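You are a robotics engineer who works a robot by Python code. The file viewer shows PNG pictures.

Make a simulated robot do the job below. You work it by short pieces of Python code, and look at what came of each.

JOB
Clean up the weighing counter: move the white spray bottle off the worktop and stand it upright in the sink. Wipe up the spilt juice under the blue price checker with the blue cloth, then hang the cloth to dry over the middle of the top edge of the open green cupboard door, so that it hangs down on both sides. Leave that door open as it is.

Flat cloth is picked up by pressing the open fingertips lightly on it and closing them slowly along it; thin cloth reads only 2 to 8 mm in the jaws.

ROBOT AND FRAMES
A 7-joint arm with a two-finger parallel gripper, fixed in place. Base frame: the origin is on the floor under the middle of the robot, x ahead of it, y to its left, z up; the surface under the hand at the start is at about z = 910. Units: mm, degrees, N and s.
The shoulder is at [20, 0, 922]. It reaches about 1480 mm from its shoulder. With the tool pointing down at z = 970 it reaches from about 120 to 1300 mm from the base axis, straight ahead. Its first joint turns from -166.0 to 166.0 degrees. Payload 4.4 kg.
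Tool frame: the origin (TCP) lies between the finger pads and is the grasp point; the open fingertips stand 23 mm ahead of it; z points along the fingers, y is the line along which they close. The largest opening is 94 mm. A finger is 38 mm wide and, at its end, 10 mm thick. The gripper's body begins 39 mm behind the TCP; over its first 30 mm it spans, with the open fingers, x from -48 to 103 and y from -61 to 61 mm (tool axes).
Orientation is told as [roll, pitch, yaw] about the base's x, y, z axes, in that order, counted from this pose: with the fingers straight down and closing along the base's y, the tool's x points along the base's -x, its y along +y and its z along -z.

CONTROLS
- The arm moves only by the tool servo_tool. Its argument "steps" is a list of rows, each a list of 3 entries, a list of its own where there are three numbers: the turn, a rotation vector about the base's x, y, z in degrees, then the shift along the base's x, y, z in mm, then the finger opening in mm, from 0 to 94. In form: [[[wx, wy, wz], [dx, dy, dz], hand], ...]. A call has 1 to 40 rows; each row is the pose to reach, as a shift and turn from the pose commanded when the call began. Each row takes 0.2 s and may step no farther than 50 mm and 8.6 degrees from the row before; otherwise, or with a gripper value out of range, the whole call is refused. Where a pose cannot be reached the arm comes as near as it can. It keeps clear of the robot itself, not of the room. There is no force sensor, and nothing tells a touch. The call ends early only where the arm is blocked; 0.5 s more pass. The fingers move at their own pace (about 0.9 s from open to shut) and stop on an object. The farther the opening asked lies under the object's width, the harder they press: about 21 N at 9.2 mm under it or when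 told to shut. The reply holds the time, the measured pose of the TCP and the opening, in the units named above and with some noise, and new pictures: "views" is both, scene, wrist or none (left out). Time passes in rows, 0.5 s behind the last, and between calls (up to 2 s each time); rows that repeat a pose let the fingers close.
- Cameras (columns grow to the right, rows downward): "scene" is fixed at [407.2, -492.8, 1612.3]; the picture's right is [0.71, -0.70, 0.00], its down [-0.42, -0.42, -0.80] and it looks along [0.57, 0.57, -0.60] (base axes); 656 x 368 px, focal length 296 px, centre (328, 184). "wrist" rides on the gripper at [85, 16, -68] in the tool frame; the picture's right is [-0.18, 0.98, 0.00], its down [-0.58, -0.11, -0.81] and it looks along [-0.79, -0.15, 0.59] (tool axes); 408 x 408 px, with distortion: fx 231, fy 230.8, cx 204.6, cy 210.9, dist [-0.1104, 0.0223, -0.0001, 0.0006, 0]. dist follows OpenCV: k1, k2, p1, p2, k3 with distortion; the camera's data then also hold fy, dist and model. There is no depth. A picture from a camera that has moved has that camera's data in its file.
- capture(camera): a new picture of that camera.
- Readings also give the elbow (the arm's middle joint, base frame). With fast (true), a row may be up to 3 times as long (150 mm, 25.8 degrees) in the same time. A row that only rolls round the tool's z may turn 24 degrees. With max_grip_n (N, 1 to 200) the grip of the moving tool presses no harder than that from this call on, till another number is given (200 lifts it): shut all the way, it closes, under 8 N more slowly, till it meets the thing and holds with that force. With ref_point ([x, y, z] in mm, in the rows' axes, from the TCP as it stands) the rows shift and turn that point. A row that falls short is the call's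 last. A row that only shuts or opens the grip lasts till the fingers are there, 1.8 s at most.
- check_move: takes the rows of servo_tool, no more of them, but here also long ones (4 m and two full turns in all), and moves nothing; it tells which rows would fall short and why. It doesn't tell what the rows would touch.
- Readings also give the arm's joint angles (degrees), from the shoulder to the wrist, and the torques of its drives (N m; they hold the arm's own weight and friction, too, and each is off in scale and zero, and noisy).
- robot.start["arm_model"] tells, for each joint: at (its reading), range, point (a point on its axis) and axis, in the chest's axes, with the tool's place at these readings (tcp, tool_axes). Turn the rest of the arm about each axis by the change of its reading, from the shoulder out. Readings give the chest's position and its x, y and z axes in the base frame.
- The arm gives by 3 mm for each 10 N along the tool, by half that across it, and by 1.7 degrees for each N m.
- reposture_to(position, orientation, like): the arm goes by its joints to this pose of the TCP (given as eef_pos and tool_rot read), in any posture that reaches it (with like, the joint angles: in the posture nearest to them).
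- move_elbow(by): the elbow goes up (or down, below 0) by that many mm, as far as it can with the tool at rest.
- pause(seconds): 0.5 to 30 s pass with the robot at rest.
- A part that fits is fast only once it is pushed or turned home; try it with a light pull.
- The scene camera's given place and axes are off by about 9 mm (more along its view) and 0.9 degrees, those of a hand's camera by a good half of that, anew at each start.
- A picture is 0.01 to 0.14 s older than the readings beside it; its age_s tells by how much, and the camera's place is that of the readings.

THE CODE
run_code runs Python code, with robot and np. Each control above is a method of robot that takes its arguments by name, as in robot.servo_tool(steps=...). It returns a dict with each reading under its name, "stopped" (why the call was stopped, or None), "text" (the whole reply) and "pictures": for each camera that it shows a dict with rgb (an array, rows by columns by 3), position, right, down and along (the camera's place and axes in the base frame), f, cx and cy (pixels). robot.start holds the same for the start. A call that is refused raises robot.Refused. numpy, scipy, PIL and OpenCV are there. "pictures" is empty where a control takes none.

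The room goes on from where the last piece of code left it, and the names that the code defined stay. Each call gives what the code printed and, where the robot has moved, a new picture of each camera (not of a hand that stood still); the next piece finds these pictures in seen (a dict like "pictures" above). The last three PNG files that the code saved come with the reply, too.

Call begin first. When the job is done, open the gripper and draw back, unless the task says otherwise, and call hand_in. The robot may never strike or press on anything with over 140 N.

Request:
begin()

```text
The code runs in /workdir/runs/start0.
t: 0.0
eef_pos: [426.1, 702.5, 1180.4]
tool_rot: [0.1, 0.0, 0.1]
width: 94.1
joint angles: [-60.0, 7.8, 14.0, 90.9, 0.0, 67.2, 59.9]
joint torques: [4.74, -44.71, -41.42, -22.67, 0.25, -0.25, 0.11]
elbow: [127.4, 187.9, 1554.4]
chest position: [-0.7, -0.2, 923.0]
chest axes: [[1.0, 0.0004, 0.0], [-0.0004, 1.0, 0.0], [0.0, 0.0, 1.0]]
at 0 s; pictures: scene, wrist
```

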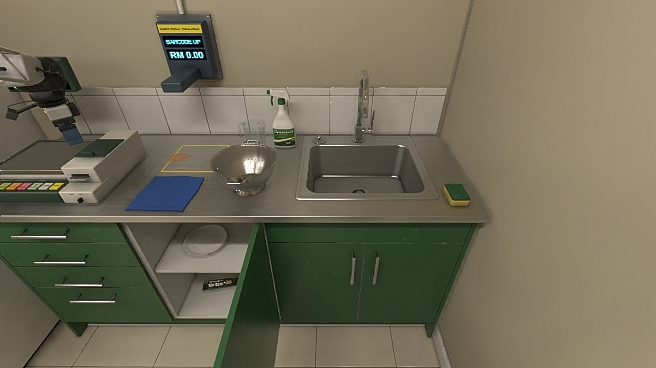

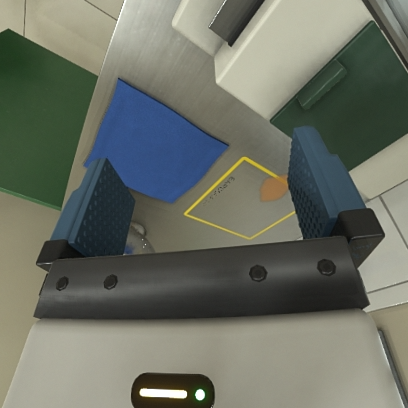

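```python
import cv2, json
from PIL import Image
s=robot.start
for k,v in s.items():
    if k!='pictures': print(k, v)
for c,p in s['pictures'].items():
    print(c,{k:v for k,v in p.items() if k!='rgb'})
im=s['pictures']['scene']['rgb']
Image.fromarray(im).resize((1968,1104),Image.LANCZOS).save('a.png')
Image.fromarray(s['pictures']['wrist']['rgb']).resize((1224,1224),Image.LANCZOS).save('b.png')
```

```text
stopped None
text t: 0.0
eef_pos: [426.1, 702.5, 1180.4]
tool_rot: [0.1, 0.0, 0.1]
width: 94.1
joint angles: [-60.0, 7.8, 14.0, 90.9, 0.0, 67.2, 59.9]
joint torques: [4.74, -44.71, -41.42, -22.67, 0.25, -0.25, 0.11]
elbow: [127.4, 187.9, 1554.4]
chest position: [-0.7, -0.2, 923.0]
chest axes: [[1.0, 0.0004, 0.0], [-0.0004, 1.0, 0.0], [0.0, 0.0, 1.0]]
t 0.0
eef_pos [426.1, 702.5, 1180.4]
tool_rot [0.1, 0.0, 0.1]
width 94.1
joint angles [-60.0, 7.8, 14.0, 90.9, 0.0, 67.2, 59.9]
joint torques [4.74, -44.71, -41.42, -22.67, 0.25, -0.25, 0.11]
elbow [127.4, 187.9, 1554.4]
chest position [-0.7, -0.2, 923.0]
chest axes [[1.0, 0.0004, 0.0], [-0.0004, 1.0, 0.0], [0.0, 0.0, 1.0]]
arm_model {'at': [-59.96, 7.8, 14.02, 90.95, -0.01, 67.2, 59.93], 'range': [[-164.0, 164.0], [-84.0, 118.0], [-26.0, 95.0], [2.0, 147.0], [-164.0, 164.0], [-115.0, 115.0], [-172.0, 172.0]], 'point': [[20.0, 0.0, -221.9], [20.0, 0.0, 0.0], [43.0, 39.7, 334.9], [128.6, 187.8, 630.5], [230.3, 363.6, 598.3], [426.2, 702.3, 434.1], [426.2, 702.3, 364.1]], 'axis': [[0.0, 0.0, -1.0], [-0.8657, 0.5006, 0.0], [-0.8657, 0.5006, 0.0], [-0.8657, 0.5006, 0.0], [0.4616, 0.7982, -0.387], [-0.8657, 0.5006, -0.0002], [0.0005, 0.0004, -1.0]], 'slides': [False, False, False, False, False, False, False], 'tcp': [426.2, 702.4, 257.1], 'tool_axes': [[-1.0, -0.0005, -0.0005], [-0.0005, 1.0, 0.0004], [0.0005, 0.0004, -1.0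]]}
scene {'position': array([ 407.2, -492.8, 1612.3]), 'right': array([ 0.7101, -0.7041,  0.    ]), 'down': array([-0.42  , -0.4235, -0.8027]), 'along': array([ 0.5652,  0.5699, -0.5964]), 'f': 296.5, 'cx': 328.0, 'cy': 184.0, 'age_s': 0.095}
wrist {'position': array([ 340.6,  719.6, 1248.1]), 'right': array([0.1841, 0.9829, 0.0016]), 'down': array([ 0.5806, -0.1101,  0.8067]), 'along': array([ 0.7931, -0.1475, -0.591 ]), 'f': 231.0, 'cx': 204.6, 'cy': 210.9, 'fy': 230.8, 'dist': array([-1.104e-01,  2.230e-02, -1.000e-04,  6.000e-04,  0.000e+00]), 'model': 'radial', 'age_s': 0.082}
at 0 s; pictures: a.png, b.png
```

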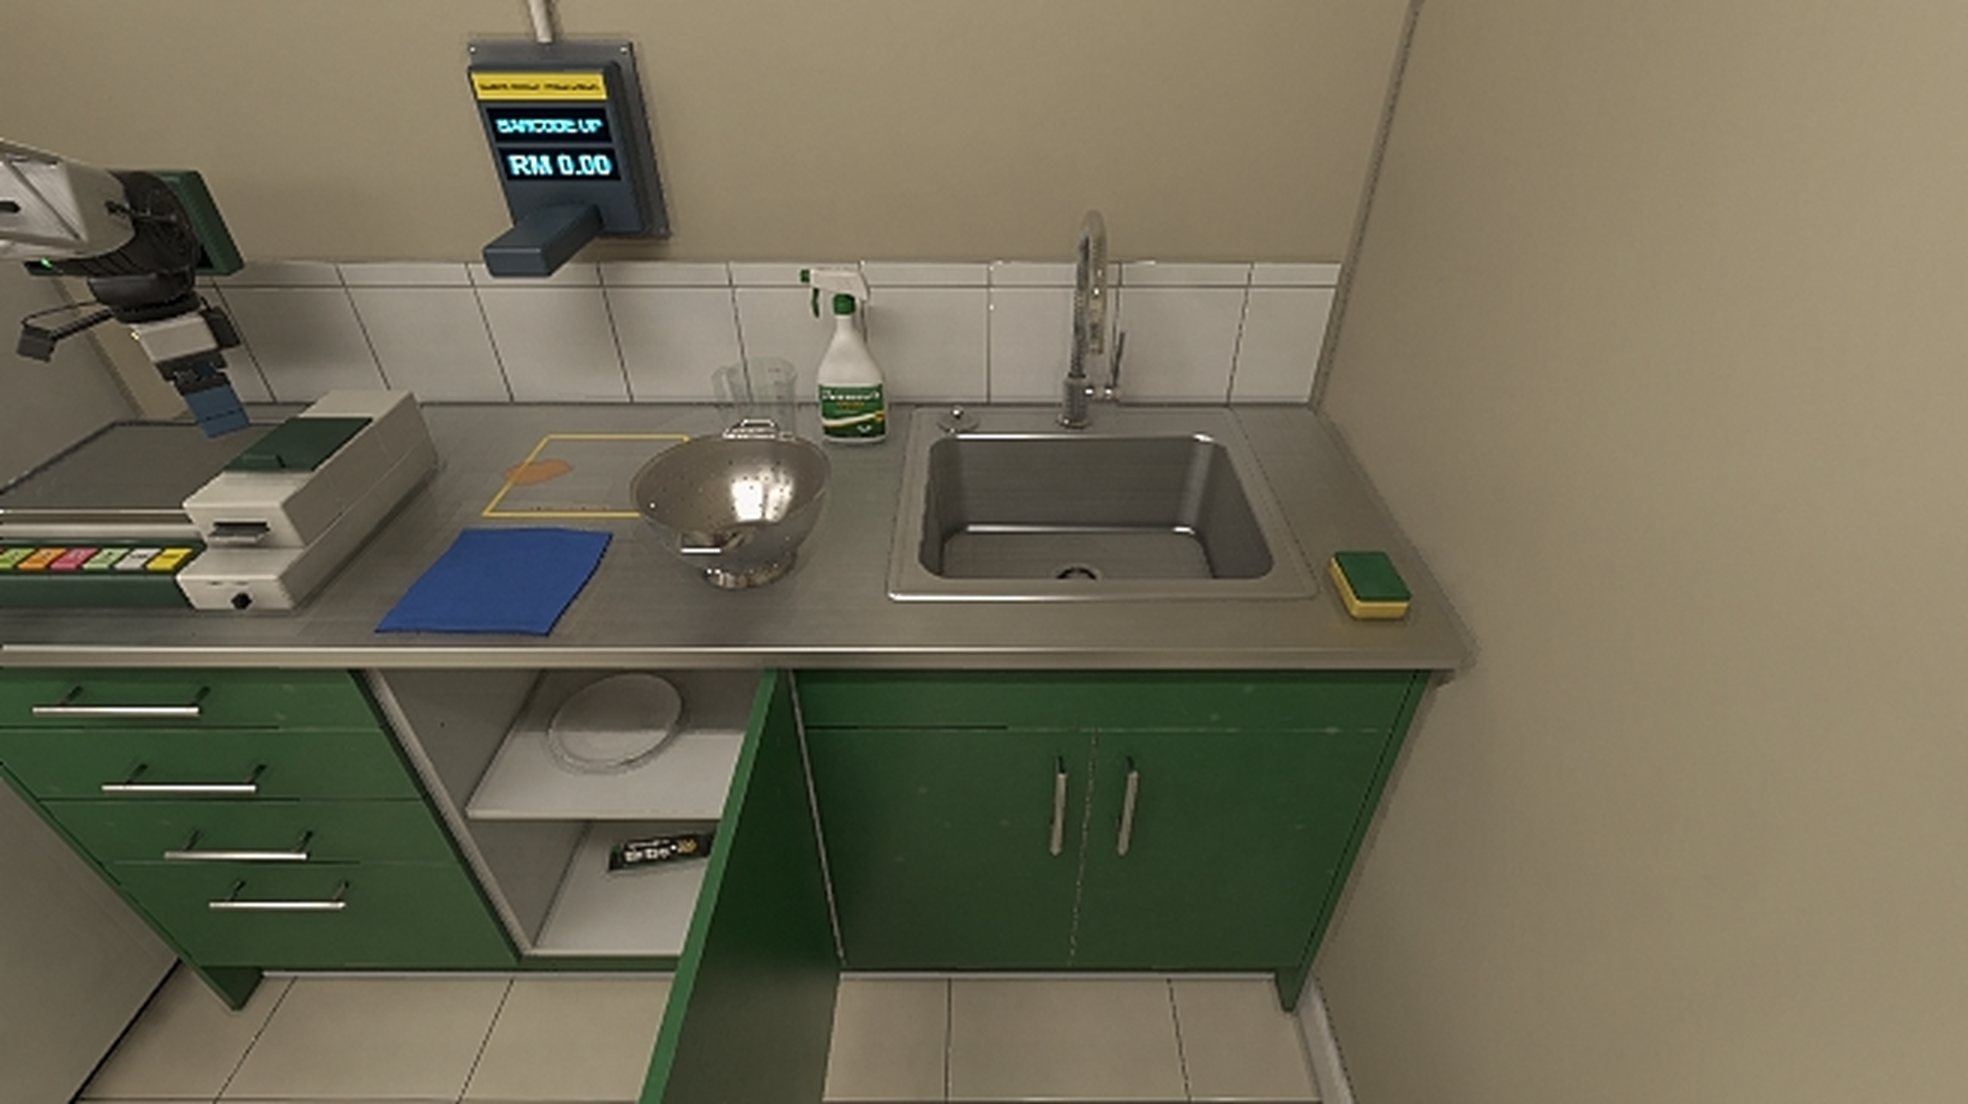

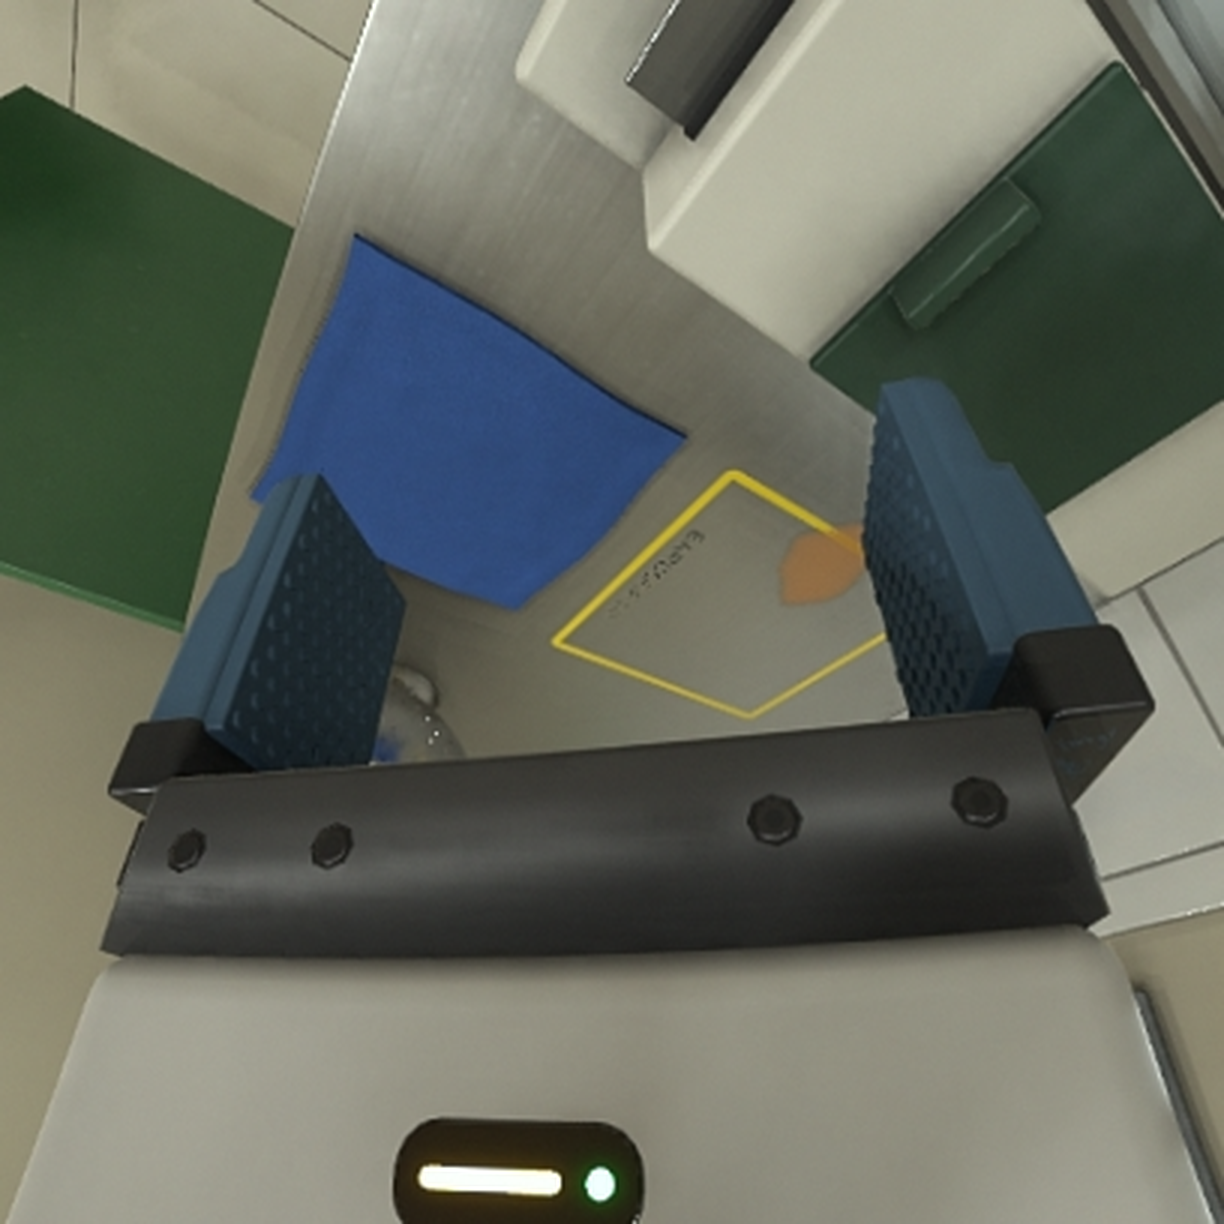

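```python
from scipy.spatial.transform import Rotation as Rot
np.set_printoptions(precision=1,suppress=True,linewidth=150)
def ray(p,u,v):
    if 'dist' in p:
        K=np.array([[p['f'],0,p['cx']],[0,p.get('fy',p['f']),p['cy']],[0,0,1]])
        x,y=cv2.undistortPointsIter(np.array([[[u,v]]],float),K,np.array(p['dist']),None,None,(3,100,1e-9))[0,0]
    else:
        x,y=(u-p['cx'])/p['f'],(v-p['cy'])/p['f']
    d=np.array(p['along'])+x*np.array(p['right'])+y*np.array(p['down'])
    return np.array(p['position'],float),d/np.linalg.norm(d)
def onz(p,u,v,z=910):
    o,d=ray(p,u,v); return o+d*(z-o[2])/d[2]
def proj(p,P):
    q=np.array(P,float)-p['position']
    x,y,z=q@p['right'],q@p['down'],q@p['along']
    x/=z;y/=z
    if 'dist' in p:
        k1,k2,p1,p2,k3=p['dist'];r2=x*x+y*y;c=1+k1*r2+k2*r2*r2
        x,y=x*c+2*p1*x*y+p2*(r2+2*x*x),y*c+p1*(r2+2*y*y)+2*p2*x*y
    return np.array([p['cx']+p['f']*x,p['cy']+p.get('fy',p['f'])*y])
def tri(obs):
    A=np.zeros((3,3));b=np.zeros(3);rs=[]
    for p,u,v in obs:
        o,d=ray(p,u,v);M=np.eye(3)-np.outer(d,d);A+=M;b+=M@o;rs.append((o,M))
    X=np.linalg.solve(A,b)
    return X,[round(float(np.linalg.norm(M@(X-o))),1) for o,M in rs]
S0=s['pictures']['scene'];W0=s['pictures']['wrist']
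c45=np.sqrt(.5)
U=np.array([c45,-c45,0]);V=np.array([c45,c45,0]);Z=np.array([0,0,1.])
def uv(P): return np.array([P@U,P@V,P[2]])
def xy(u,v,z): return u*U+v*V+z*Z
pts={'cloth FL':(377,630),'cloth FR':(548,634),'cloth BR':(612,533),'cloth BL':(463,529),'juice':(538,471),'yFL':(485,514),'yBL':(548,437),'yBR':(688,437),
'bottle base front':(855,443),'sink FL':(890,598),'sink FR':(1318,598),'sink BL':(915,407),'sink BR':(1230,407),'basin FL':(918,578),'basin FR':(1272,578),'basin BL':(932,434),'basin BR':(1212,434),
'edgeL':(10,648),'edgeR':(1470,650),'backL':(430,403),'backR':(1310,403),'col base front':(750,588),'faucet':(1074,420),'scale FR':(292,610),'scale BR':(438,465)}
for k,(a,b) in pts.items():
    P=onz(S0,a/3-.33,b/3-.33);print(k,P,uv(P))
wp={'cloth FL':(357,235),'cloth FR':(252,495),'cloth BR':(517,608),'cloth BL':(686,436),'yFL':(733,473),'yFR':(556,641),'yBR':(750,716),'edge1':(372,0),'edge2':(185,628)}
for k,(a,b) in wp.items():
    P=onz(W0,a/3-.33,b/3-.33);print('W',k,P,uv(P))
    if k in pts: print('   tri',tri([(W0,a/3-.33,b/3-.33),(S0,pts[k][0]/3-.33,pts[k][1]/3-.33)]))
```

```text
cloth FL [453.  577.2 910. ] [-87.8 728.5 910. ]
cloth FR [594.  427.4 910. ] [117.8 722.3 910. ]
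cloth BR [743.4 569.3 910. ] [123.1 928.2 910. ]
cloth BL [602.5 722.4 910. ] [-84.8 936.8 910. ]
juice [739.4 801.5 910. ] [ -43.9 1089.5  910. ]
yFL [638.  738.9 910. ] [-71.3 973.6 910. ]
yBL [794.4 894.1 910. ] [ -70.5 1193.9  910. ]
yBR [954.  735.8 910. ] [ 154.3 1194.9  910. ]
bottle base front [1132.4  531.6  910. ] [ 424.8 1176.6  910. ]
sink FL [923.3 194.8 910. ] [515.1 790.6 910. ]
sink FR [1300.  -178.7  910. ] [1045.6  792.8  910. ]
sink BL [1281.2  557.4  910. ] [ 511.8 1300.1  910. ]
sink BR [1661.3  180.5  910. ] [1047.1 1302.3  910. ]
basin FL [974.4 200.5 910. ] [547.3 830.8 910. ]
basin FR [1295.1 -117.5  910. ] [998.8 832.7 910. ]
basin BL [1238.8  467.3  910. ] [ 545.6 1206.4  910. ]
basin BR [1559.9  148.9  910. ] [ 997.7 1208.3  910. ]
edgeL [141.6 842.  910. ] [-495.2  695.5  910. ]
edgeR [1338.1 -349.3  910. ] [1193.2  699.2  910. ]
backL [ 701.1 1153.3  910. ] [-319.7 1311.3  910. ]
backR [1771.3   92.2  910. ] [1187.3 1317.7  910. ]
col base front [811.  333.9 910. ] [337.4 809.6 910. ]
faucet [1437.8  336.8  910. ] [ 778.5 1254.8  910. ]
scale FR [391.  690.2 910. ] [-211.6  764.5  910. ]
scale BR [638.2 926.4 910. ] [-203.8 1106.4  910. ]
W cloth FL [455.7 573.7 910. ] [-83.5 727.9 910. ]
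   tri (array([453.9, 574.6, 912.1]), [1.0, 1.0])
W cloth FR [595.6 426.5 910. ] [119.5 722.7 910. ]
   tri (array([594.4, 427.1, 910.6]), [0.6, 0.6])
W cloth BR [746.3 565.9 910. ] [127.6 927.9 910. ]
   tri (array([743. , 566.9, 912.1]), [0.6, 0.6])
W cloth BL [605.3 713.9 910. ] [-76.8 932.9 910. ]
   tri (array([601.2, 714. , 915. ]), [0.2, 0.2])
W yFL [639.3 740.2 910. ] [-71.3 975.4 910. ]
   tri (array([638.7, 740. , 909.8]), [0.6, 0.6])
W yFR [795.3 584.9 910. ] [148.8 976.  910. ]
W yBR [955.3 741.6 910. ] [ 151.1 1199.9  910. ]
   tri (array([956.9, 741.4, 907.9]), [1.1, 1.1])
W edge1 [372.  619.3 910. ] [-174.8  700.9  910. ]
W edge2 [718.1 277.  910. ] [311.9 703.7 910. ]
at 0 s; pictures: none, as the robot has not moved
```

```python
def onplane(p,a,b,n,c):
    o,d=ray(p,a,b);return o+d*(c-o@n)/(d@n)
def s3(a,b): return (a/3-.33,b/3-.33)
for k,(a,b),n,c in [('plateTL',(468,42),V,1315),('plateTR',(633,40),V,1315),('plateBR',(668,237),V,1315),('nose front bot mid',(520,277),U,40),('nose front top mid',(516,251),U,40),
 ('bottle top',(835,268),V,1205),('nozzle',(802,274),V,1205),('head back',(868,295),V,1205),('collar',(844,304),V,1205),('body L',(819,385),V,1205),('body R',(885,385),V,1205),
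 ('faucet top',(1092,210),U,780),('faucet tip',(1097,352),U,780),('sink bottom back',(1075,530),V,1195),('jug top',(765,365),V,1215),('col rim L',(631,487),V,860),('col rim R',(831,470),V,860),
 ('door top hinge',(770,668),Z,870),('door top end',(652,1100),Z,870),('door top hinge',(770,668),V,705),('display',(243,270),V,1200)]:
    print(k,uv(onplane(S0,*s3(a,b),n,c)))
print(uv(np.array(s['eef_pos'])), uv(S0['position']))
Image.fromarray(im[70:210,200:340]).resize((1120,1120),Image.BICUBIC).save('a.png')
```

```text
plateTL [ -68.9 1315.  1449.5]
plateTR [ 155.3 1315.  1452. ]
plateBR [ 146.8 1315.  1189.7]
nose front bot mid [  40.  1055.1 1219.1]
nose front top mid [  40.  1065.  1248.8]
bottle top [ 416.3 1205.  1180. ]
nozzle [ 367.9 1205.  1171.2]
head back [ 460.5 1205.  1140.4]
collar [ 424.1 1205.  1126.8]
body L [ 372.9 1205.   996.8]
body R [ 475.6 1205.   997. ]
faucet top [ 780.  1218.2 1257.2]
faucet tip [ 780.  1043.1 1123.9]
sink bottom back [ 786.4 1195.   729.3]
jug top [ 291.  1215.  1025.5]
col rim L [ 199.1  860.  1027.6]
col rim R [ 446.7  860.  1052.5]
door top hinge [377.  707.5 870. ]
door top end [380.2 235.2 870. ]
door top hinge [377.8 705.  872.5]
display [-432.2 1200.  1177.6]
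[-195.4  798.  1180.4] [ 636.4  -60.5 1612.3]
at 0 s; pictures: a.png
```

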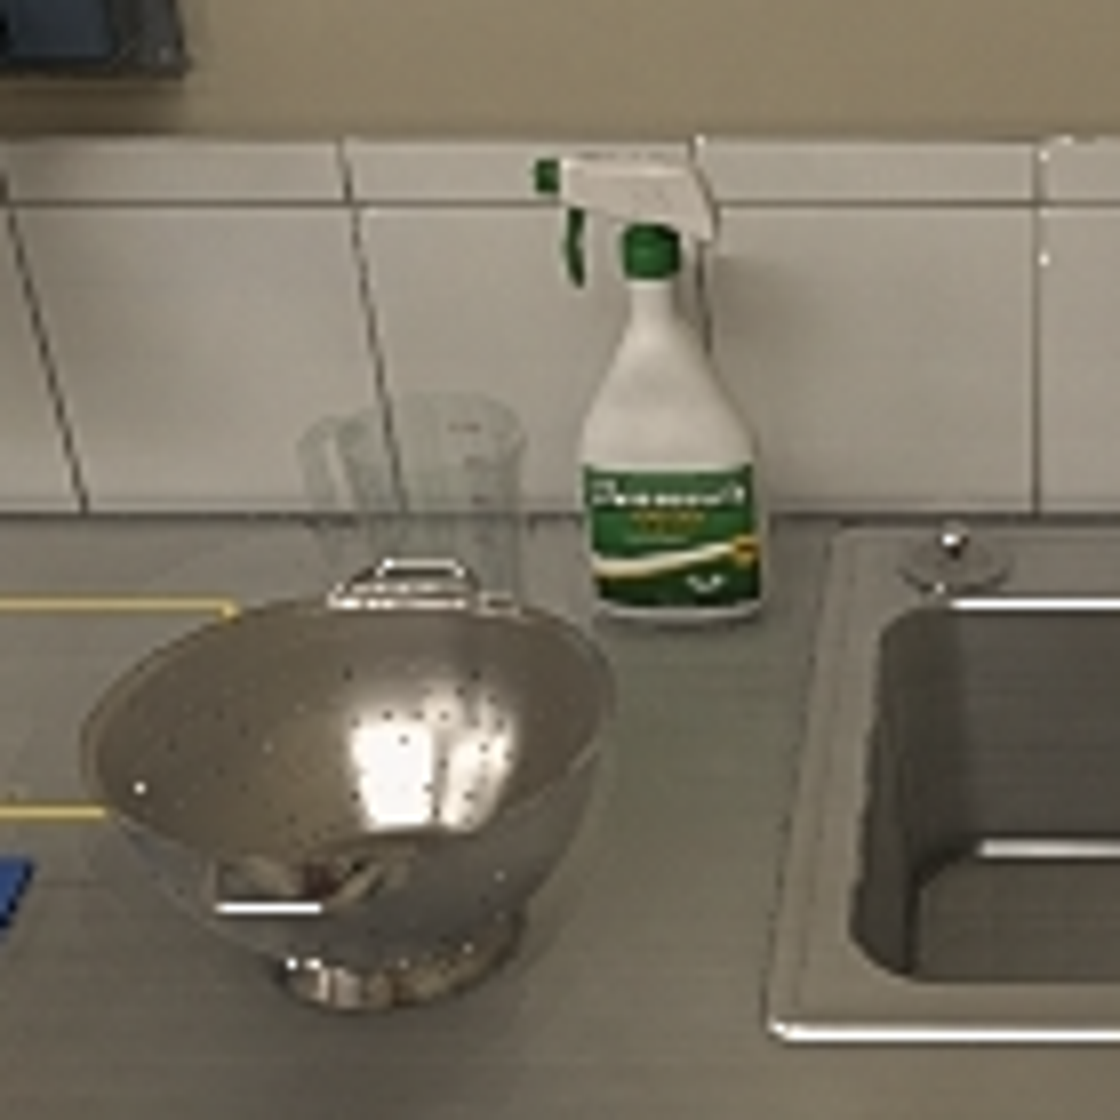

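```python
R0=np.diag([-1.,1,-1])
def rpy2R(r): return Rot.from_euler('xyz',r,degrees=True).as_matrix()@R0
def R2rpy(R): return Rot.from_matrix(R@R0.T).as_euler('xyz',degrees=True)
def rv(ax,deg): return Rot.from_rotvec(np.array(ax,float)/np.linalg.norm(ax)*np.radians(deg)).as_matrix()
class C: pass
st=C(); st.p=np.array(s['eef_pos'],float); st.R=rpy2R(s['tool_rot']); st.w=94; st.last=s
def mkrows(wps,step=30,astep=6):
    rows=[];p,R,w=st.p.copy(),st.R.copy(),st.w
    for (p1,R1,w1) in wps:
        p1=p if p1 is None else np.array(p1,float);R1=R if R1 is None else R1;w1=w if w1 is None else w1
        r=Rot.from_matrix(R1@R.T).as_rotvec()
        n=max(1,int(np.ceil(max(np.linalg.norm(p1-p)/step,np.degrees(np.linalg.norm(r))/astep))))
        for i in range(1,n+1):
            f=i/n
            rows.append((p+(p1-p)*f,Rot.from_rotvec(r*f).as_matrix()@R,w+(w1-w)*f))
        p,R,w=p1,R1,w1
    return rows
def rel(rows): return [[np.degrees(Rot.from_matrix(R@st.R.T).as_rotvec()).tolist(),(p-st.p).tolist(),float(w)] for p,R,w in rows]
def show(r):
    print('t',r['t'],'uvz',uv(np.array(r['eef_pos'])),'cmd',uv(st.p),'rot',r['tool_rot'],'w',r['width'],'stopped',r['stopped'])
    print('   q',r['joint angles'],'tq',r['joint torques'],'elbow',uv(np.array(r['elbow'])))
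def run(rows,views='none',quiet=False,**kw):
    for i in range(0,len(rows),40):
        ch=rows[i:i+40]
        r=robot.servo_tool(steps=rel(ch),views=views,**kw);st.last=r
        st.p,st.R,st.w=np.array(ch[-1][0],float),ch[-1][1],ch[-1][2]
        if r['stopped']:
            print('STOPPED',r['text']);st.p=np.array(r['eef_pos'],float);st.R=rpy2R(r['tool_rot']);show(r);raise RuntimeError('stopped')
    if not quiet: show(r)
    return r
def go(p=None,R=None,w=None,step=30,astep=6,**kw): return run(mkrows([(p,R,w)],step,astep),**kw)
def path(wps,step=30,astep=6,**kw): return run(mkrows(wps,step,astep),**kw)
def chk(wps):
    r=robot.check_move(steps=rel([(np.array(p,float),R,94) for p,R in wps]));print(r['text'])
def cap(c='wrist'): return robot.capture(camera=c)['pictures'][c]
def save(p,name,k=3,box=None):
    im=p['rgb']
    if box: im=im[box[1]:box[3],box[0]:box[2]]
    Image.fromarray(im).resize((im.shape[1]*k,im.shape[0]*k),Image.BICUBIC).save(name)
Rv=rv(Z,45)@R0   # fingers down, camera on robot side, closing along u
Rl=rv(U,25)@Rv
print(Rl[:,2])
chk([(xy(-195,800,1300),st.R),(xy(424,950,1280),Rl)])
path([(xy(-195,800,1300),None,None),(xy(424,950,1280),Rl,None)])
W1=cap();save(W1,'a.png')
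```

```text
[ 0.3  0.3 -0.9]
every row is in reach
STOPPED t: 2.1
eef_pos: [427.9, 702.8, 1262.5]
tool_rot: [0.1, 0.0, 0.1]
width: 94.1
joint angles: [-59.9, -4.5, 35.9, 70.6, 0.0, 77.9, 59.8]
joint torques: [2.62, -41.88, -44.18, -22.68, 0.16, -0.08, 0.01]
elbow: [113.9, 168.0, 1520.9]
joints allow a turn about the tool's z of: [110.0, -230.0]
chest position: [-0.7, -0.2, 923.0]
chest axes: [[1.0, 0.0, 0.0], [0.0, 1.0, 0.0], [0.0, 0.0, 1.0]]
stopped in row 5: the arm was blocked (arm near the robot's body); the commanded pose is now the measured one
t 2.1 uvz [-194.4  799.5 1262.5] cmd [-194.4  799.5 1262.5] rot [0.1, 0.0, 0.1] w 94.1 stopped stopped in row 5: the arm was blocked (arm near the robot's body); the commanded pose is now the measured one
   q [-59.9, -4.5, 35.9, 70.6, 0.0, 77.9, 59.8] tq [2.62, -41.88, -44.18, -22.68, 0.16, -0.08, 0.01] elbow [ -38.3  199.3 1520.9]
Traceback (most recent call last):
  File "code4", line 45, in <module>
    path([(xy(-195,800,1300),None,None),(xy(424,950,1280),Rl,None)])
    ~~~~^^^^^^^^^^^^^^^^^^^^^^^^^^^^^^^^^^^^^^^^^^^^^^^^^^^^^^^^^^^^
  File "code4", line 33, in path
    def path(wps,step=30,astep=6,**kw): return run(mkrows(wps,step,astep),**kw)
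                                               ~~~^^^^^^^^^^^^^^^^^^^^^^^^^^^^^
  File "code4", line 29, in run
    print('STOPPED',r['text']);st.p=np.array(r['eef_pos'],float);st.R=rpy2R(r['tool_rot']);show(r);raise RuntimeError('stopped')
                                                                                                   ^^^^^^^^^^^^^^^^^^^^^^^^^^^^^
RuntimeError: stopped
at 2 s; pictures: scene, wrist
```

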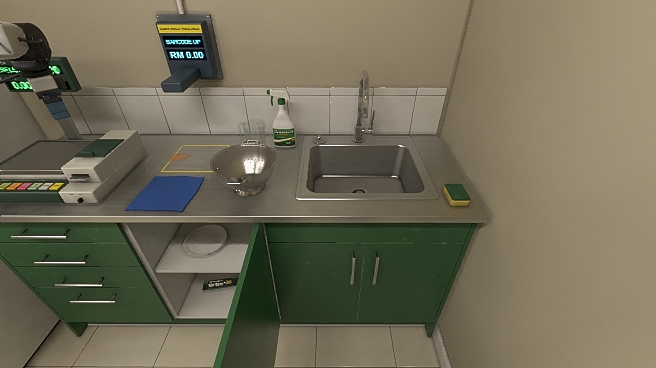

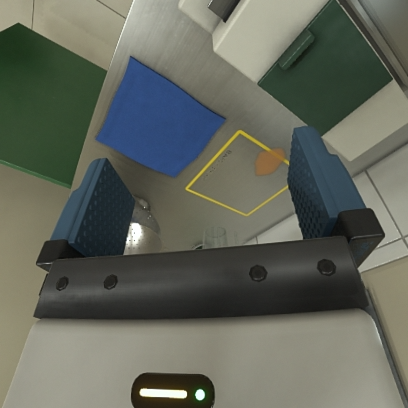

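```python
AM=s['arm_model']
def fk(q):
    T=np.eye(4);pts=[]
    for i in range(7):
        a=np.array(AM['axis'][i]);p=np.array(AM['point'][i])
        pts.append((T@np.r_[p,1])[:3])
        R=rv(a,q[i]-AM['at'][i]);M=np.eye(4);M[:3,:3]=R;M[:3,3]=p-R@p;T=T@M
    pts.append((T@np.r_[AM['tcp'],1])[:3])
    return np.array(pts)+np.array([0,0,923.]),T[:3,:3]@np.array(AM['tool_axes']).T
for q in (s['joint angles'],st.last['joint angles']):
    P,R=fk(q);print(np.array([uv(x) for x in P]))
rows=mkrows([(xy(-195,800,1300),None,None),(xy(424,950,1280),Rl,None)])
print(robot.check_move(steps=rel(rows))['text'])
rows=mkrows([(xy(424,950,1280),Rl,None)])
print(robot.check_move(steps=rel(rows)))
print({k:v for k,v in st.last.items() if k not in('text','pictures')})
```

```text
[[  14.1   14.1  701.1]
 [  14.1   14.1  923. ]
 [   2.3   58.5 1257.9]
 [ -42.   223.6 1553.6]
 [ -94.5  419.8 1521.6]
 [-195.8  798.  1357.9]
 [-195.8  798.  1287.9]
 [-196.   798.2 1180.9]]
[[  14.1   14.1  701.1]
 [  14.1   14.1  923. ]
 [  21.   -11.5 1260. ]
 [ -35.1  199.1 1523. ]
 [ -87.9  397.7 1529.3]
 [-194.6  798.8 1441.1]
 [-194.6  798.9 1371.1]
 [-194.7  799.1 1264.1]]
every row is in reach
{'stopped': None, 'text': 'every row is in reach', 'every row is in reach': '', 'pictures': {}}
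{'stopped': "stopped in row 5: the arm was blocked (arm near the robot's body); the commanded pose is now the measured one", 't': 2.1, 'eef_pos': [427.9, 702.8, 1262.5], 'tool_rot': [0.1, 0.0, 0.1], 'width': 94.1, 'joint angles': [-59.9, -4.5, 35.9, 70.6, 0.0, 77.9, 59.8], 'joint torques': [2.62, -41.88, -44.18, -22.68, 0.16, -0.08, 0.01], 'elbow': [113.9, 168.0, 1520.9], "joints allow a turn about the tool's z of": [110.0, -230.0], 'chest position': [-0.7, -0.2, 923.0], 'chest axes': [[1.0, 0.0, 0.0], [0.0, 1.0, 0.0], [0.0, 0.0, 1.0]], 'stopped in row 5': "the arm was blocked (arm near the robot's body); the commanded pose is now the measured one"}
at 2 s; pictures: scene, wrist
```

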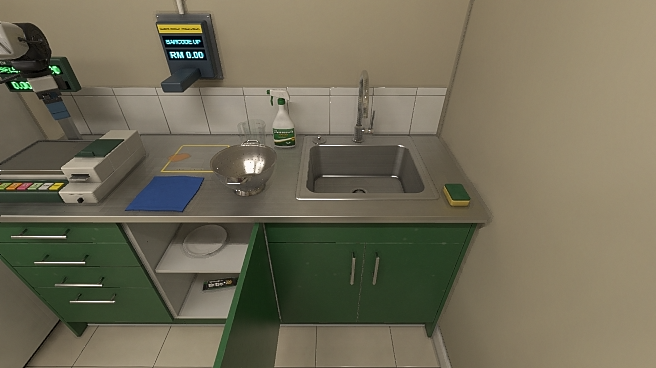

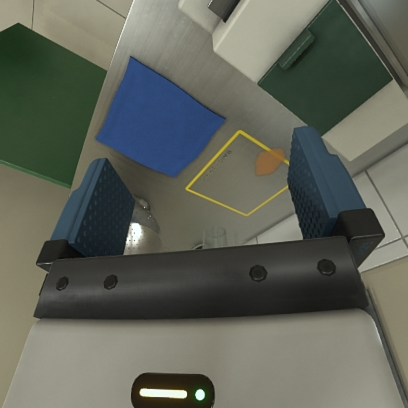

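```python
q=np.array(st.last['joint angles'])
q1=q.copy();q1[6]=165
q2=q1.copy();q2[5]=108
wps=[]
for qa,qb,n in((q,q1,14),(q1,q2,6)):
    for i in range(1,n+1):
        P,R=fk(qa+(qb-qa)*i/n);wps.append((P[-1],R,94))
print(robot.check_move(steps=rel(wps))['text'])
run(wps)
Wb=cap();save(Wb,'a.png')
```

```text
every row is in reach
STOPPED t: 6.2
eef_pos: [406.4, 666.0, 1269.6]
tool_rot: [-3.7, -12.9, -104.9]
width: 94.1
joint angles: [-59.8, -4.7, 36.0, 70.7, 0.2, 91.6, 165.2]
joint torques: [4.85, -41.06, -45.16, -23.58, 0.18, 0.09, 0.35]
elbow: [115.4, 162.5, 1521.4]
joints allow a turn about the tool's z of: [0.0, -330.0]
chest position: [-0.7, -0.2, 923.0]
chest axes: [[1.0, 0.0, 0.0], [0.0, 1.0, 0.0], [0.0, 0.0, 1.0]]
stopped in row 19: the arm was blocked (arm near the robot's body); the commanded pose is now the measured one
t 6.2 uvz [-183.6  758.3 1269.6] cmd [-183.6  758.3 1269.6] rot [-3.7, -12.9, -104.9] w 94.1 stopped stopped in row 19: the arm was blocked (arm near the robot's body); the commanded pose is now the measured one
   q [-59.8, -4.7, 36.0, 70.7, 0.2, 91.6, 165.2] tq [4.85, -41.06, -45.16, -23.58, 0.18, 0.09, 0.35] elbow [ -33.3  196.5 1521.4]
Traceback (most recent call last):
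  File "code6", line 10, in <module>
    run(wps)
    ~~~^^^^^
  File "code4", line 29, in run
    print('STOPPED',r['text']);st.p=np.array(r['eef_pos'],float);st.R=rpy2R(r['tool_rot']);show(r);raise RuntimeError('stopped')
                                                                                                   ^^^^^^^^^^^^^^^^^^^^^^^^^^^^^
RuntimeError: stopped
at 6 s; pictures: scene, wrist
```

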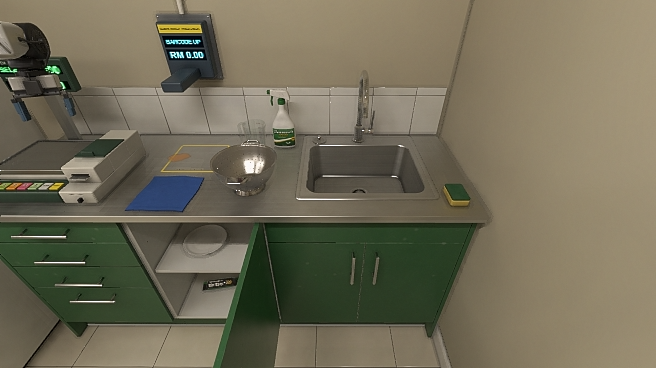

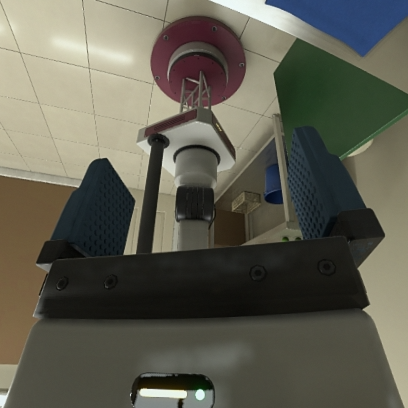

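```python
Wb=seen['wrist'];save(Wb,'a.png',3)
print({k:v for k,v in Wb.items() if k!='rgb'})
for z in (500,550,600):
    print(z,'mast foot',onz(Wb,158,141,z),'arm foot',onz(Wb,197,165,z),'corners',[onz(Wb,a,b,z) for a,b in((137,143),(208,108),(235,165))])
print('floor plate',onz(Wb,198,62,0))
```

```text
{'position': array([ 451.5,  755.4, 1315.6]), 'right': array([ 0.9, -0.4, -0. ]), 'down': array([-0.2, -0.4,  0.9]), 'along': array([-0.4, -0.8, -0.4]), 'f': 231.0, 'cx': 204.6, 'cy': 210.9, 'fy': 230.8, 'dist': array([-0.1,  0. , -0. ,  0. ,  0. ]), 'model': 'radial', 'age_s': 0.066}
500 mast foot [-221.1   -8.7  500. ] arm foot [-137.3 -299.7  500. ] corners [array([-335.8,   28.9,  500. ]), array([118.7,  80.5, 500. ]), array([  77.4, -396.2,  500. ])]
550 mast foot [-179.9   38.1  550. ] arm foot [-101.2 -235.   550. ] corners [array([-287.5,   73.5,  550. ]), array([139.1, 121.9, 550. ]), array([ 100.3, -325.6,  550. ])]
600 mast foot [-138.7   84.9  600. ] arm foot [ -65.1 -170.3  600. ] corners [array([-239.2,  118. ,  600. ]), array([159.5, 163.3, 600. ]), array([ 123.3, -255. ,  600. ])]
floor plate [13.4 12.8  0. ]
at 6 s; pictures: a.png
```

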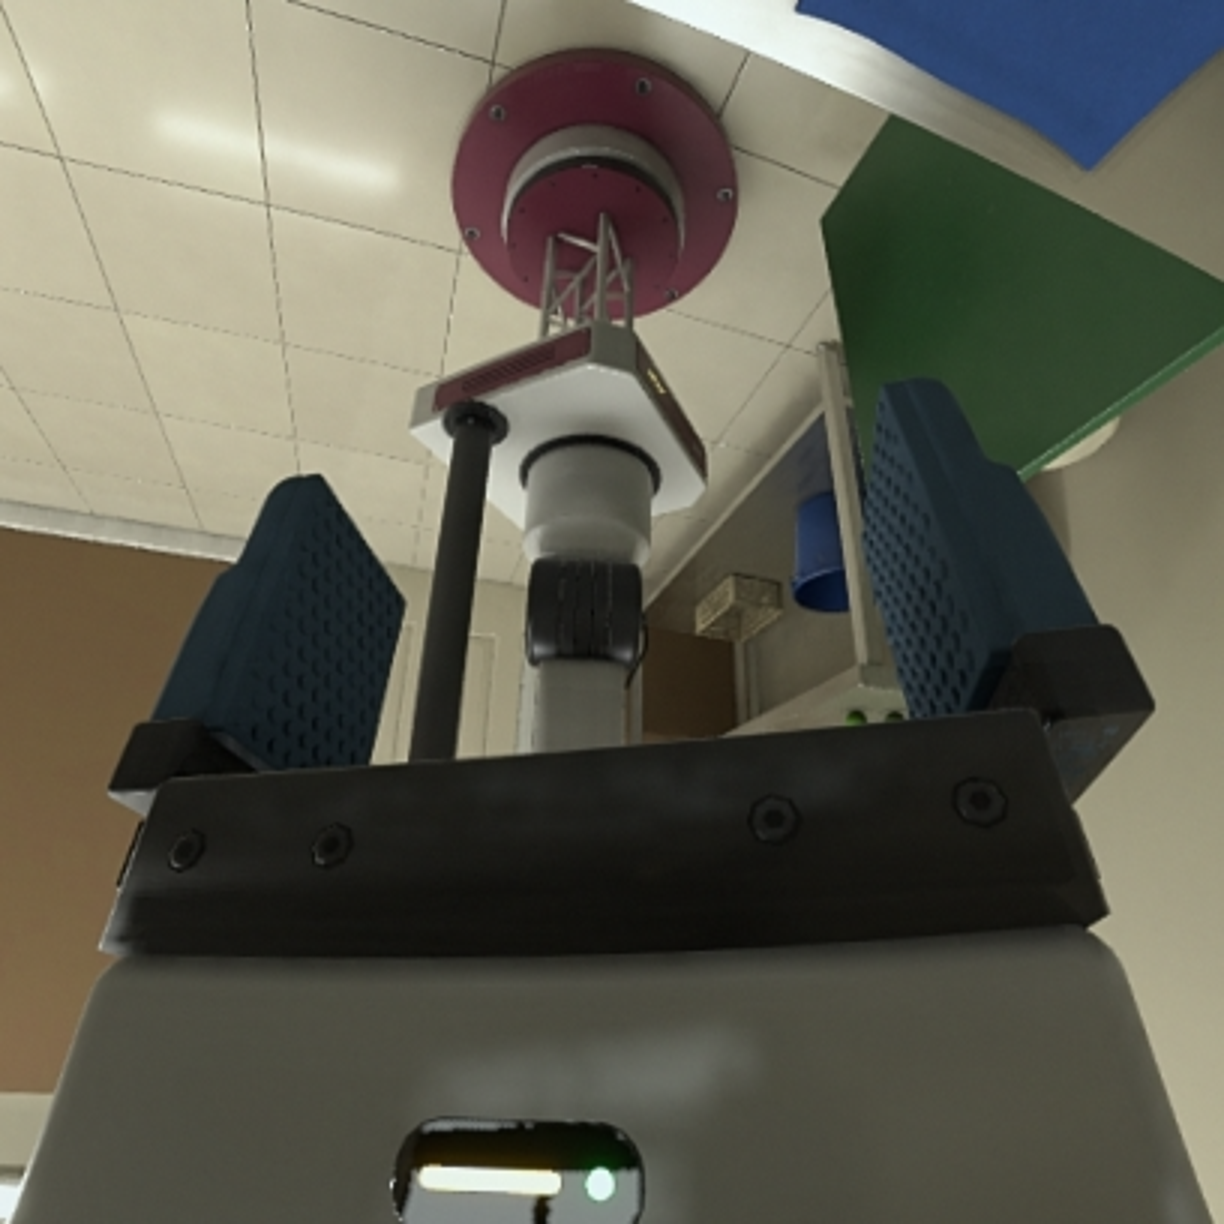

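```python
Rb=rv(Z,-30)@st.R
wps=[(xy(-120,850,1215),rv(Z,-5)@st.R,None),(xy(280,930,1215),Rb,None)]
print(robot.check_move(steps=rel(mkrows(wps)))['text'])
path(wps[:1],step=20)
path(wps[1:],step=25)
```

```text
every row is in reach
t 8.1 uvz [-119.3  846.9 1213.3] cmd [-120.  850. 1215.] rot [-3.9, -13.1, -109.8] w 94.1 stopped None
   q [-54.1, 3.3, 35.3, 65.7, 0.2, 89.2, 164.4] tq [2.88, -48.69, -49.06, -23.3, 0.17, 0.23, 0.3] elbow [ -28.   281.  1490.9]
t 12.0 uvz [ 280.   928.7 1213.6] cmd [ 280.  930. 1215.] rot [-3.9, -13.1, -134.7] w 94.1 stopped None
   q [-28.8, 15.9, 30.4, 53.7, 0.1, 93.7, 164.0] tq [3.86, -58.48, -49.91, -22.89, 0.17, 0.13, 0.17] elbow [ 116.3  368.9 1447.4]
at 12 s; pictures: scene, wrist
```

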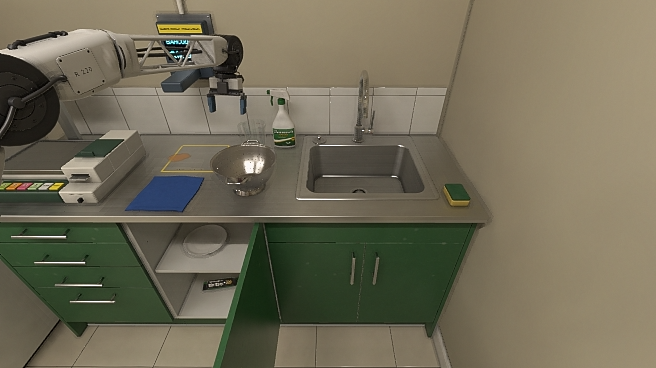

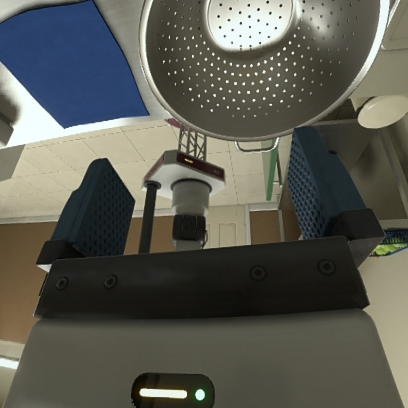

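```python
def jmove(qb,n,**kw):
    qa=np.array(st.last['joint angles']);P0,R0_=fk(qa);off=st.p-P0[-1]
    rows=[]
    for i in range(1,n+1):
        P,R=fk(qa+(np.array(qb)-qa)*i/n);rows.append((P[-1]+off,R,st.w))
    return run(rows,**kw)
q=np.array(st.last['joint angles']);q[5]=110;q[6]=125
jmove(q,8)
Wb2=cap();save(Wb2,'a.png')
```

```text
t 14.1 uvz [ 266.5  883.4 1232.2] cmd [ 267.   885.3 1233.7] rot [-25.4, -16.6, -92.6] w 94.1 stopped None
   q [-28.8, 16.8, 28.1, 55.5, 0.2, 109.6, 125.2] tq [5.71, -59.9, -50.9, -22.86, 0.35, 0.67, 0.23] elbow [ 117.3  369.5 1451. ]
at 14 s; pictures: scene, wrist, a.png
```

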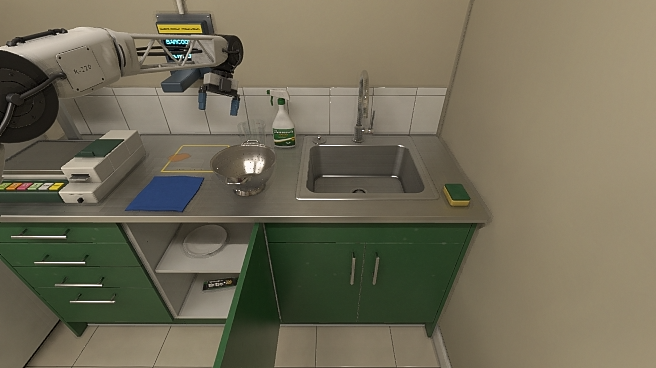

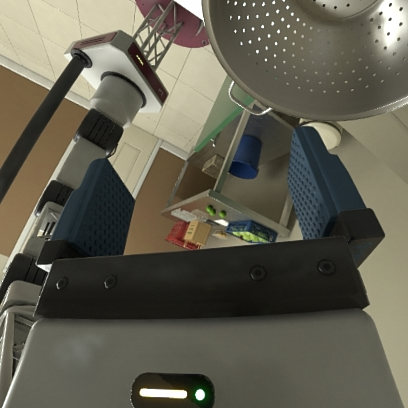

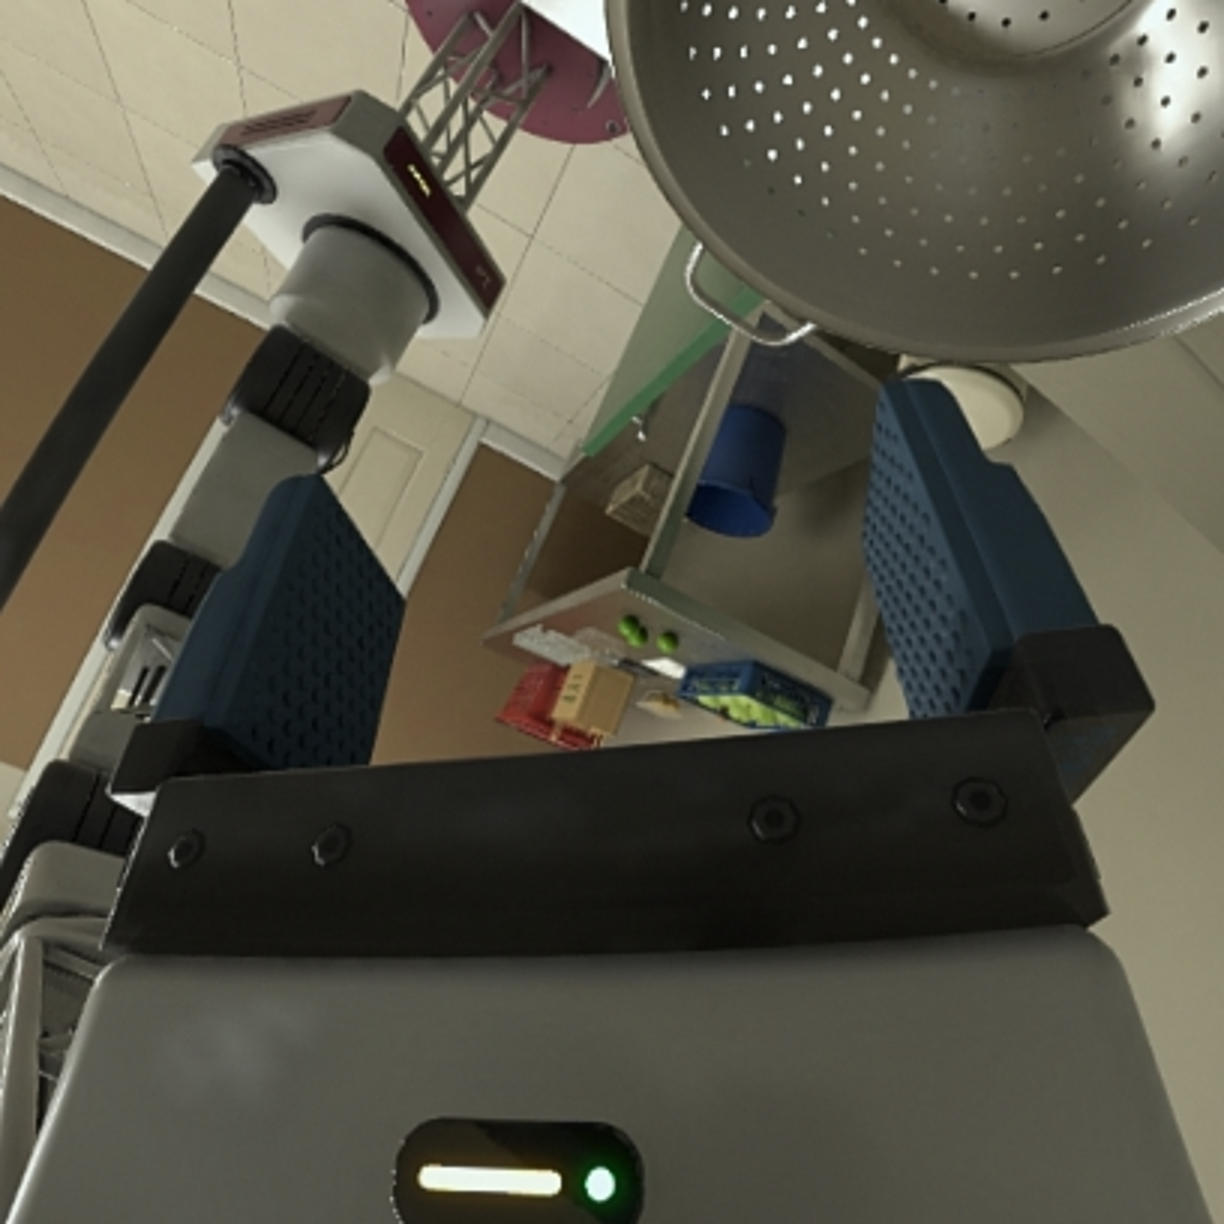

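```python
wps=[(xy(330,900,1230),rv(Z,-30)@R0,None),(xy(400,930,1230),Rv,None),(xy(424,1020,1240),rv(U,15)@Rv,None)]
print(robot.check_move(steps=rel(mkrows(wps)))['text'])
path(wps,step=25)
W1=cap();save(W1,'a.png')
```

```text
every row is in reach
t 20.3 uvz [ 424.5 1019.3 1240.1] cmd [ 424. 1020. 1240.] rot [0.0, -14.8, 44.9] w 94.1 stopped None
   q [-21.8, 21.6, 29.3, 43.6, 6.1, 71.9, -24.3] tq [4.16, -64.29, -51.76, -23.16, 0.29, 0.3, 0.28] elbow [ 177.4  399.3 1414.2]
at 20 s; pictures: scene, wrist, a.png
```

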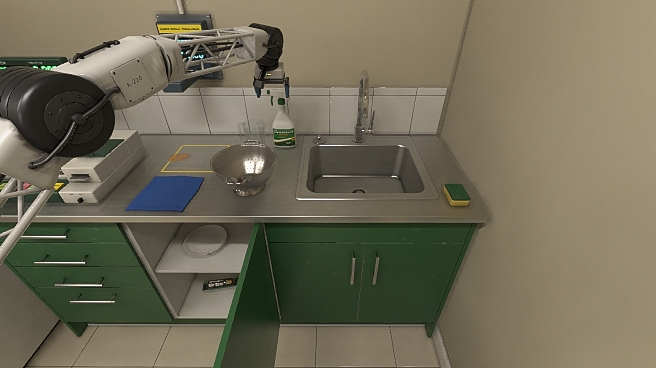

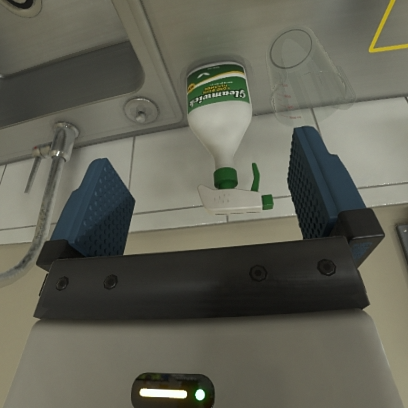

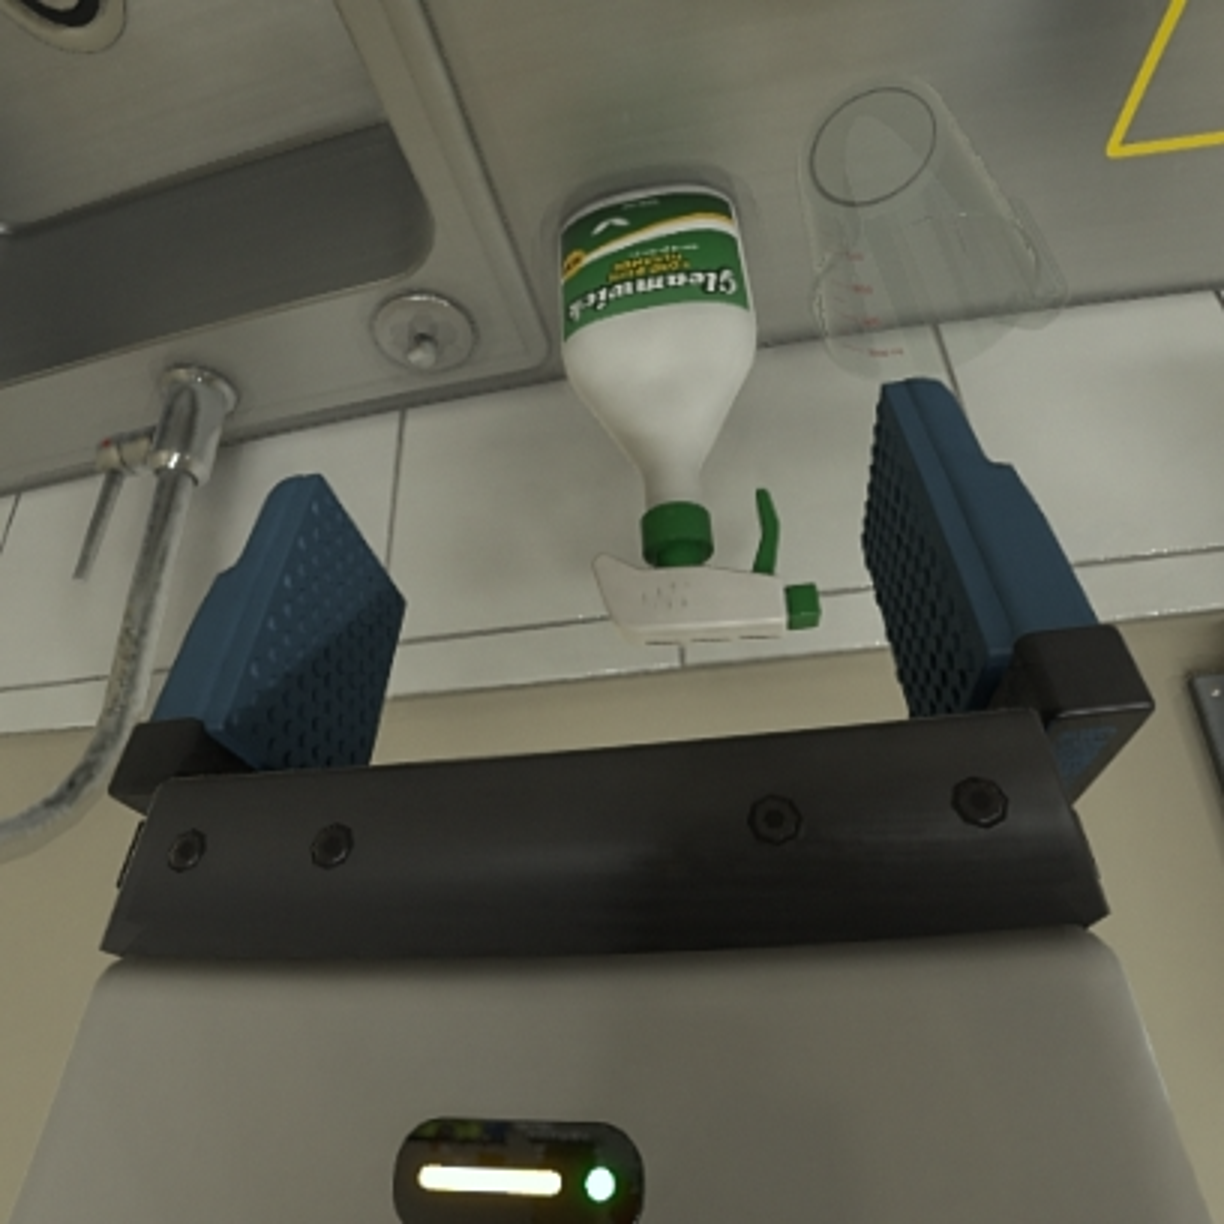

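```python
path([(xy(560,1040,1230),rv(Z,35)@rv(U,15)@Rv,None)],step=25)
W2=cap();save(W2,'a.png')
path([(xy(600,900,1200),rv(Z,-35)@rv(U,-10)@Rv,None)],step=25)
W3=cap();save(W3,'b.png')
path([(xy(320,1060,1235),rv(Z,-35)@rv(U,15)@Rv,None)],step=25)
W4=cap();save(W4,'c.png')
```

```text
t 22.1 uvz [ 560.2 1038.8 1228.7] cmd [ 560. 1040. 1230.] rot [0.0, -15.3, 79.8] w 94.1 stopped None
   q [-14.9, 37.6, 20.1, 30.4, 13.8, 85.5, -65.4] tq [4.64, -75.61, -52.6, -23.01, 0.48, -0.23, 0.2] elbow [ 273.5  462.7 1327.9]
t 25.1 uvz [ 600.   898.4 1201.1] cmd [ 600.  900. 1200.] rot [-0.1, 9.9, 9.9] w 94.1 stopped None
   q [-11.4, 29.7, 22.9, 42.6, 0.2, 94.6, 1.6] tq [4.98, -68.21, -51.01, -22.97, 0.23, 0.13, 0.16] elbow [ 269.8  402.5 1382.5]
t 28.0 uvz [ 319.3 1060.  1233.8] cmd [ 320. 1060. 1235.] rot [0.0, -14.9, 9.9] w 94.1 stopped None
   q [-29.5, 22.4, 27.8, 45.1, -5.3, 70.7, 20.8] tq [7.14, -65.41, -51.9, -23.82, 0.27, -0.39, 0.22] elbow [ 126.6  419.9 1413.8]
at 28 s; pictures: scene, wrist, a.png, b.png, c.png
```

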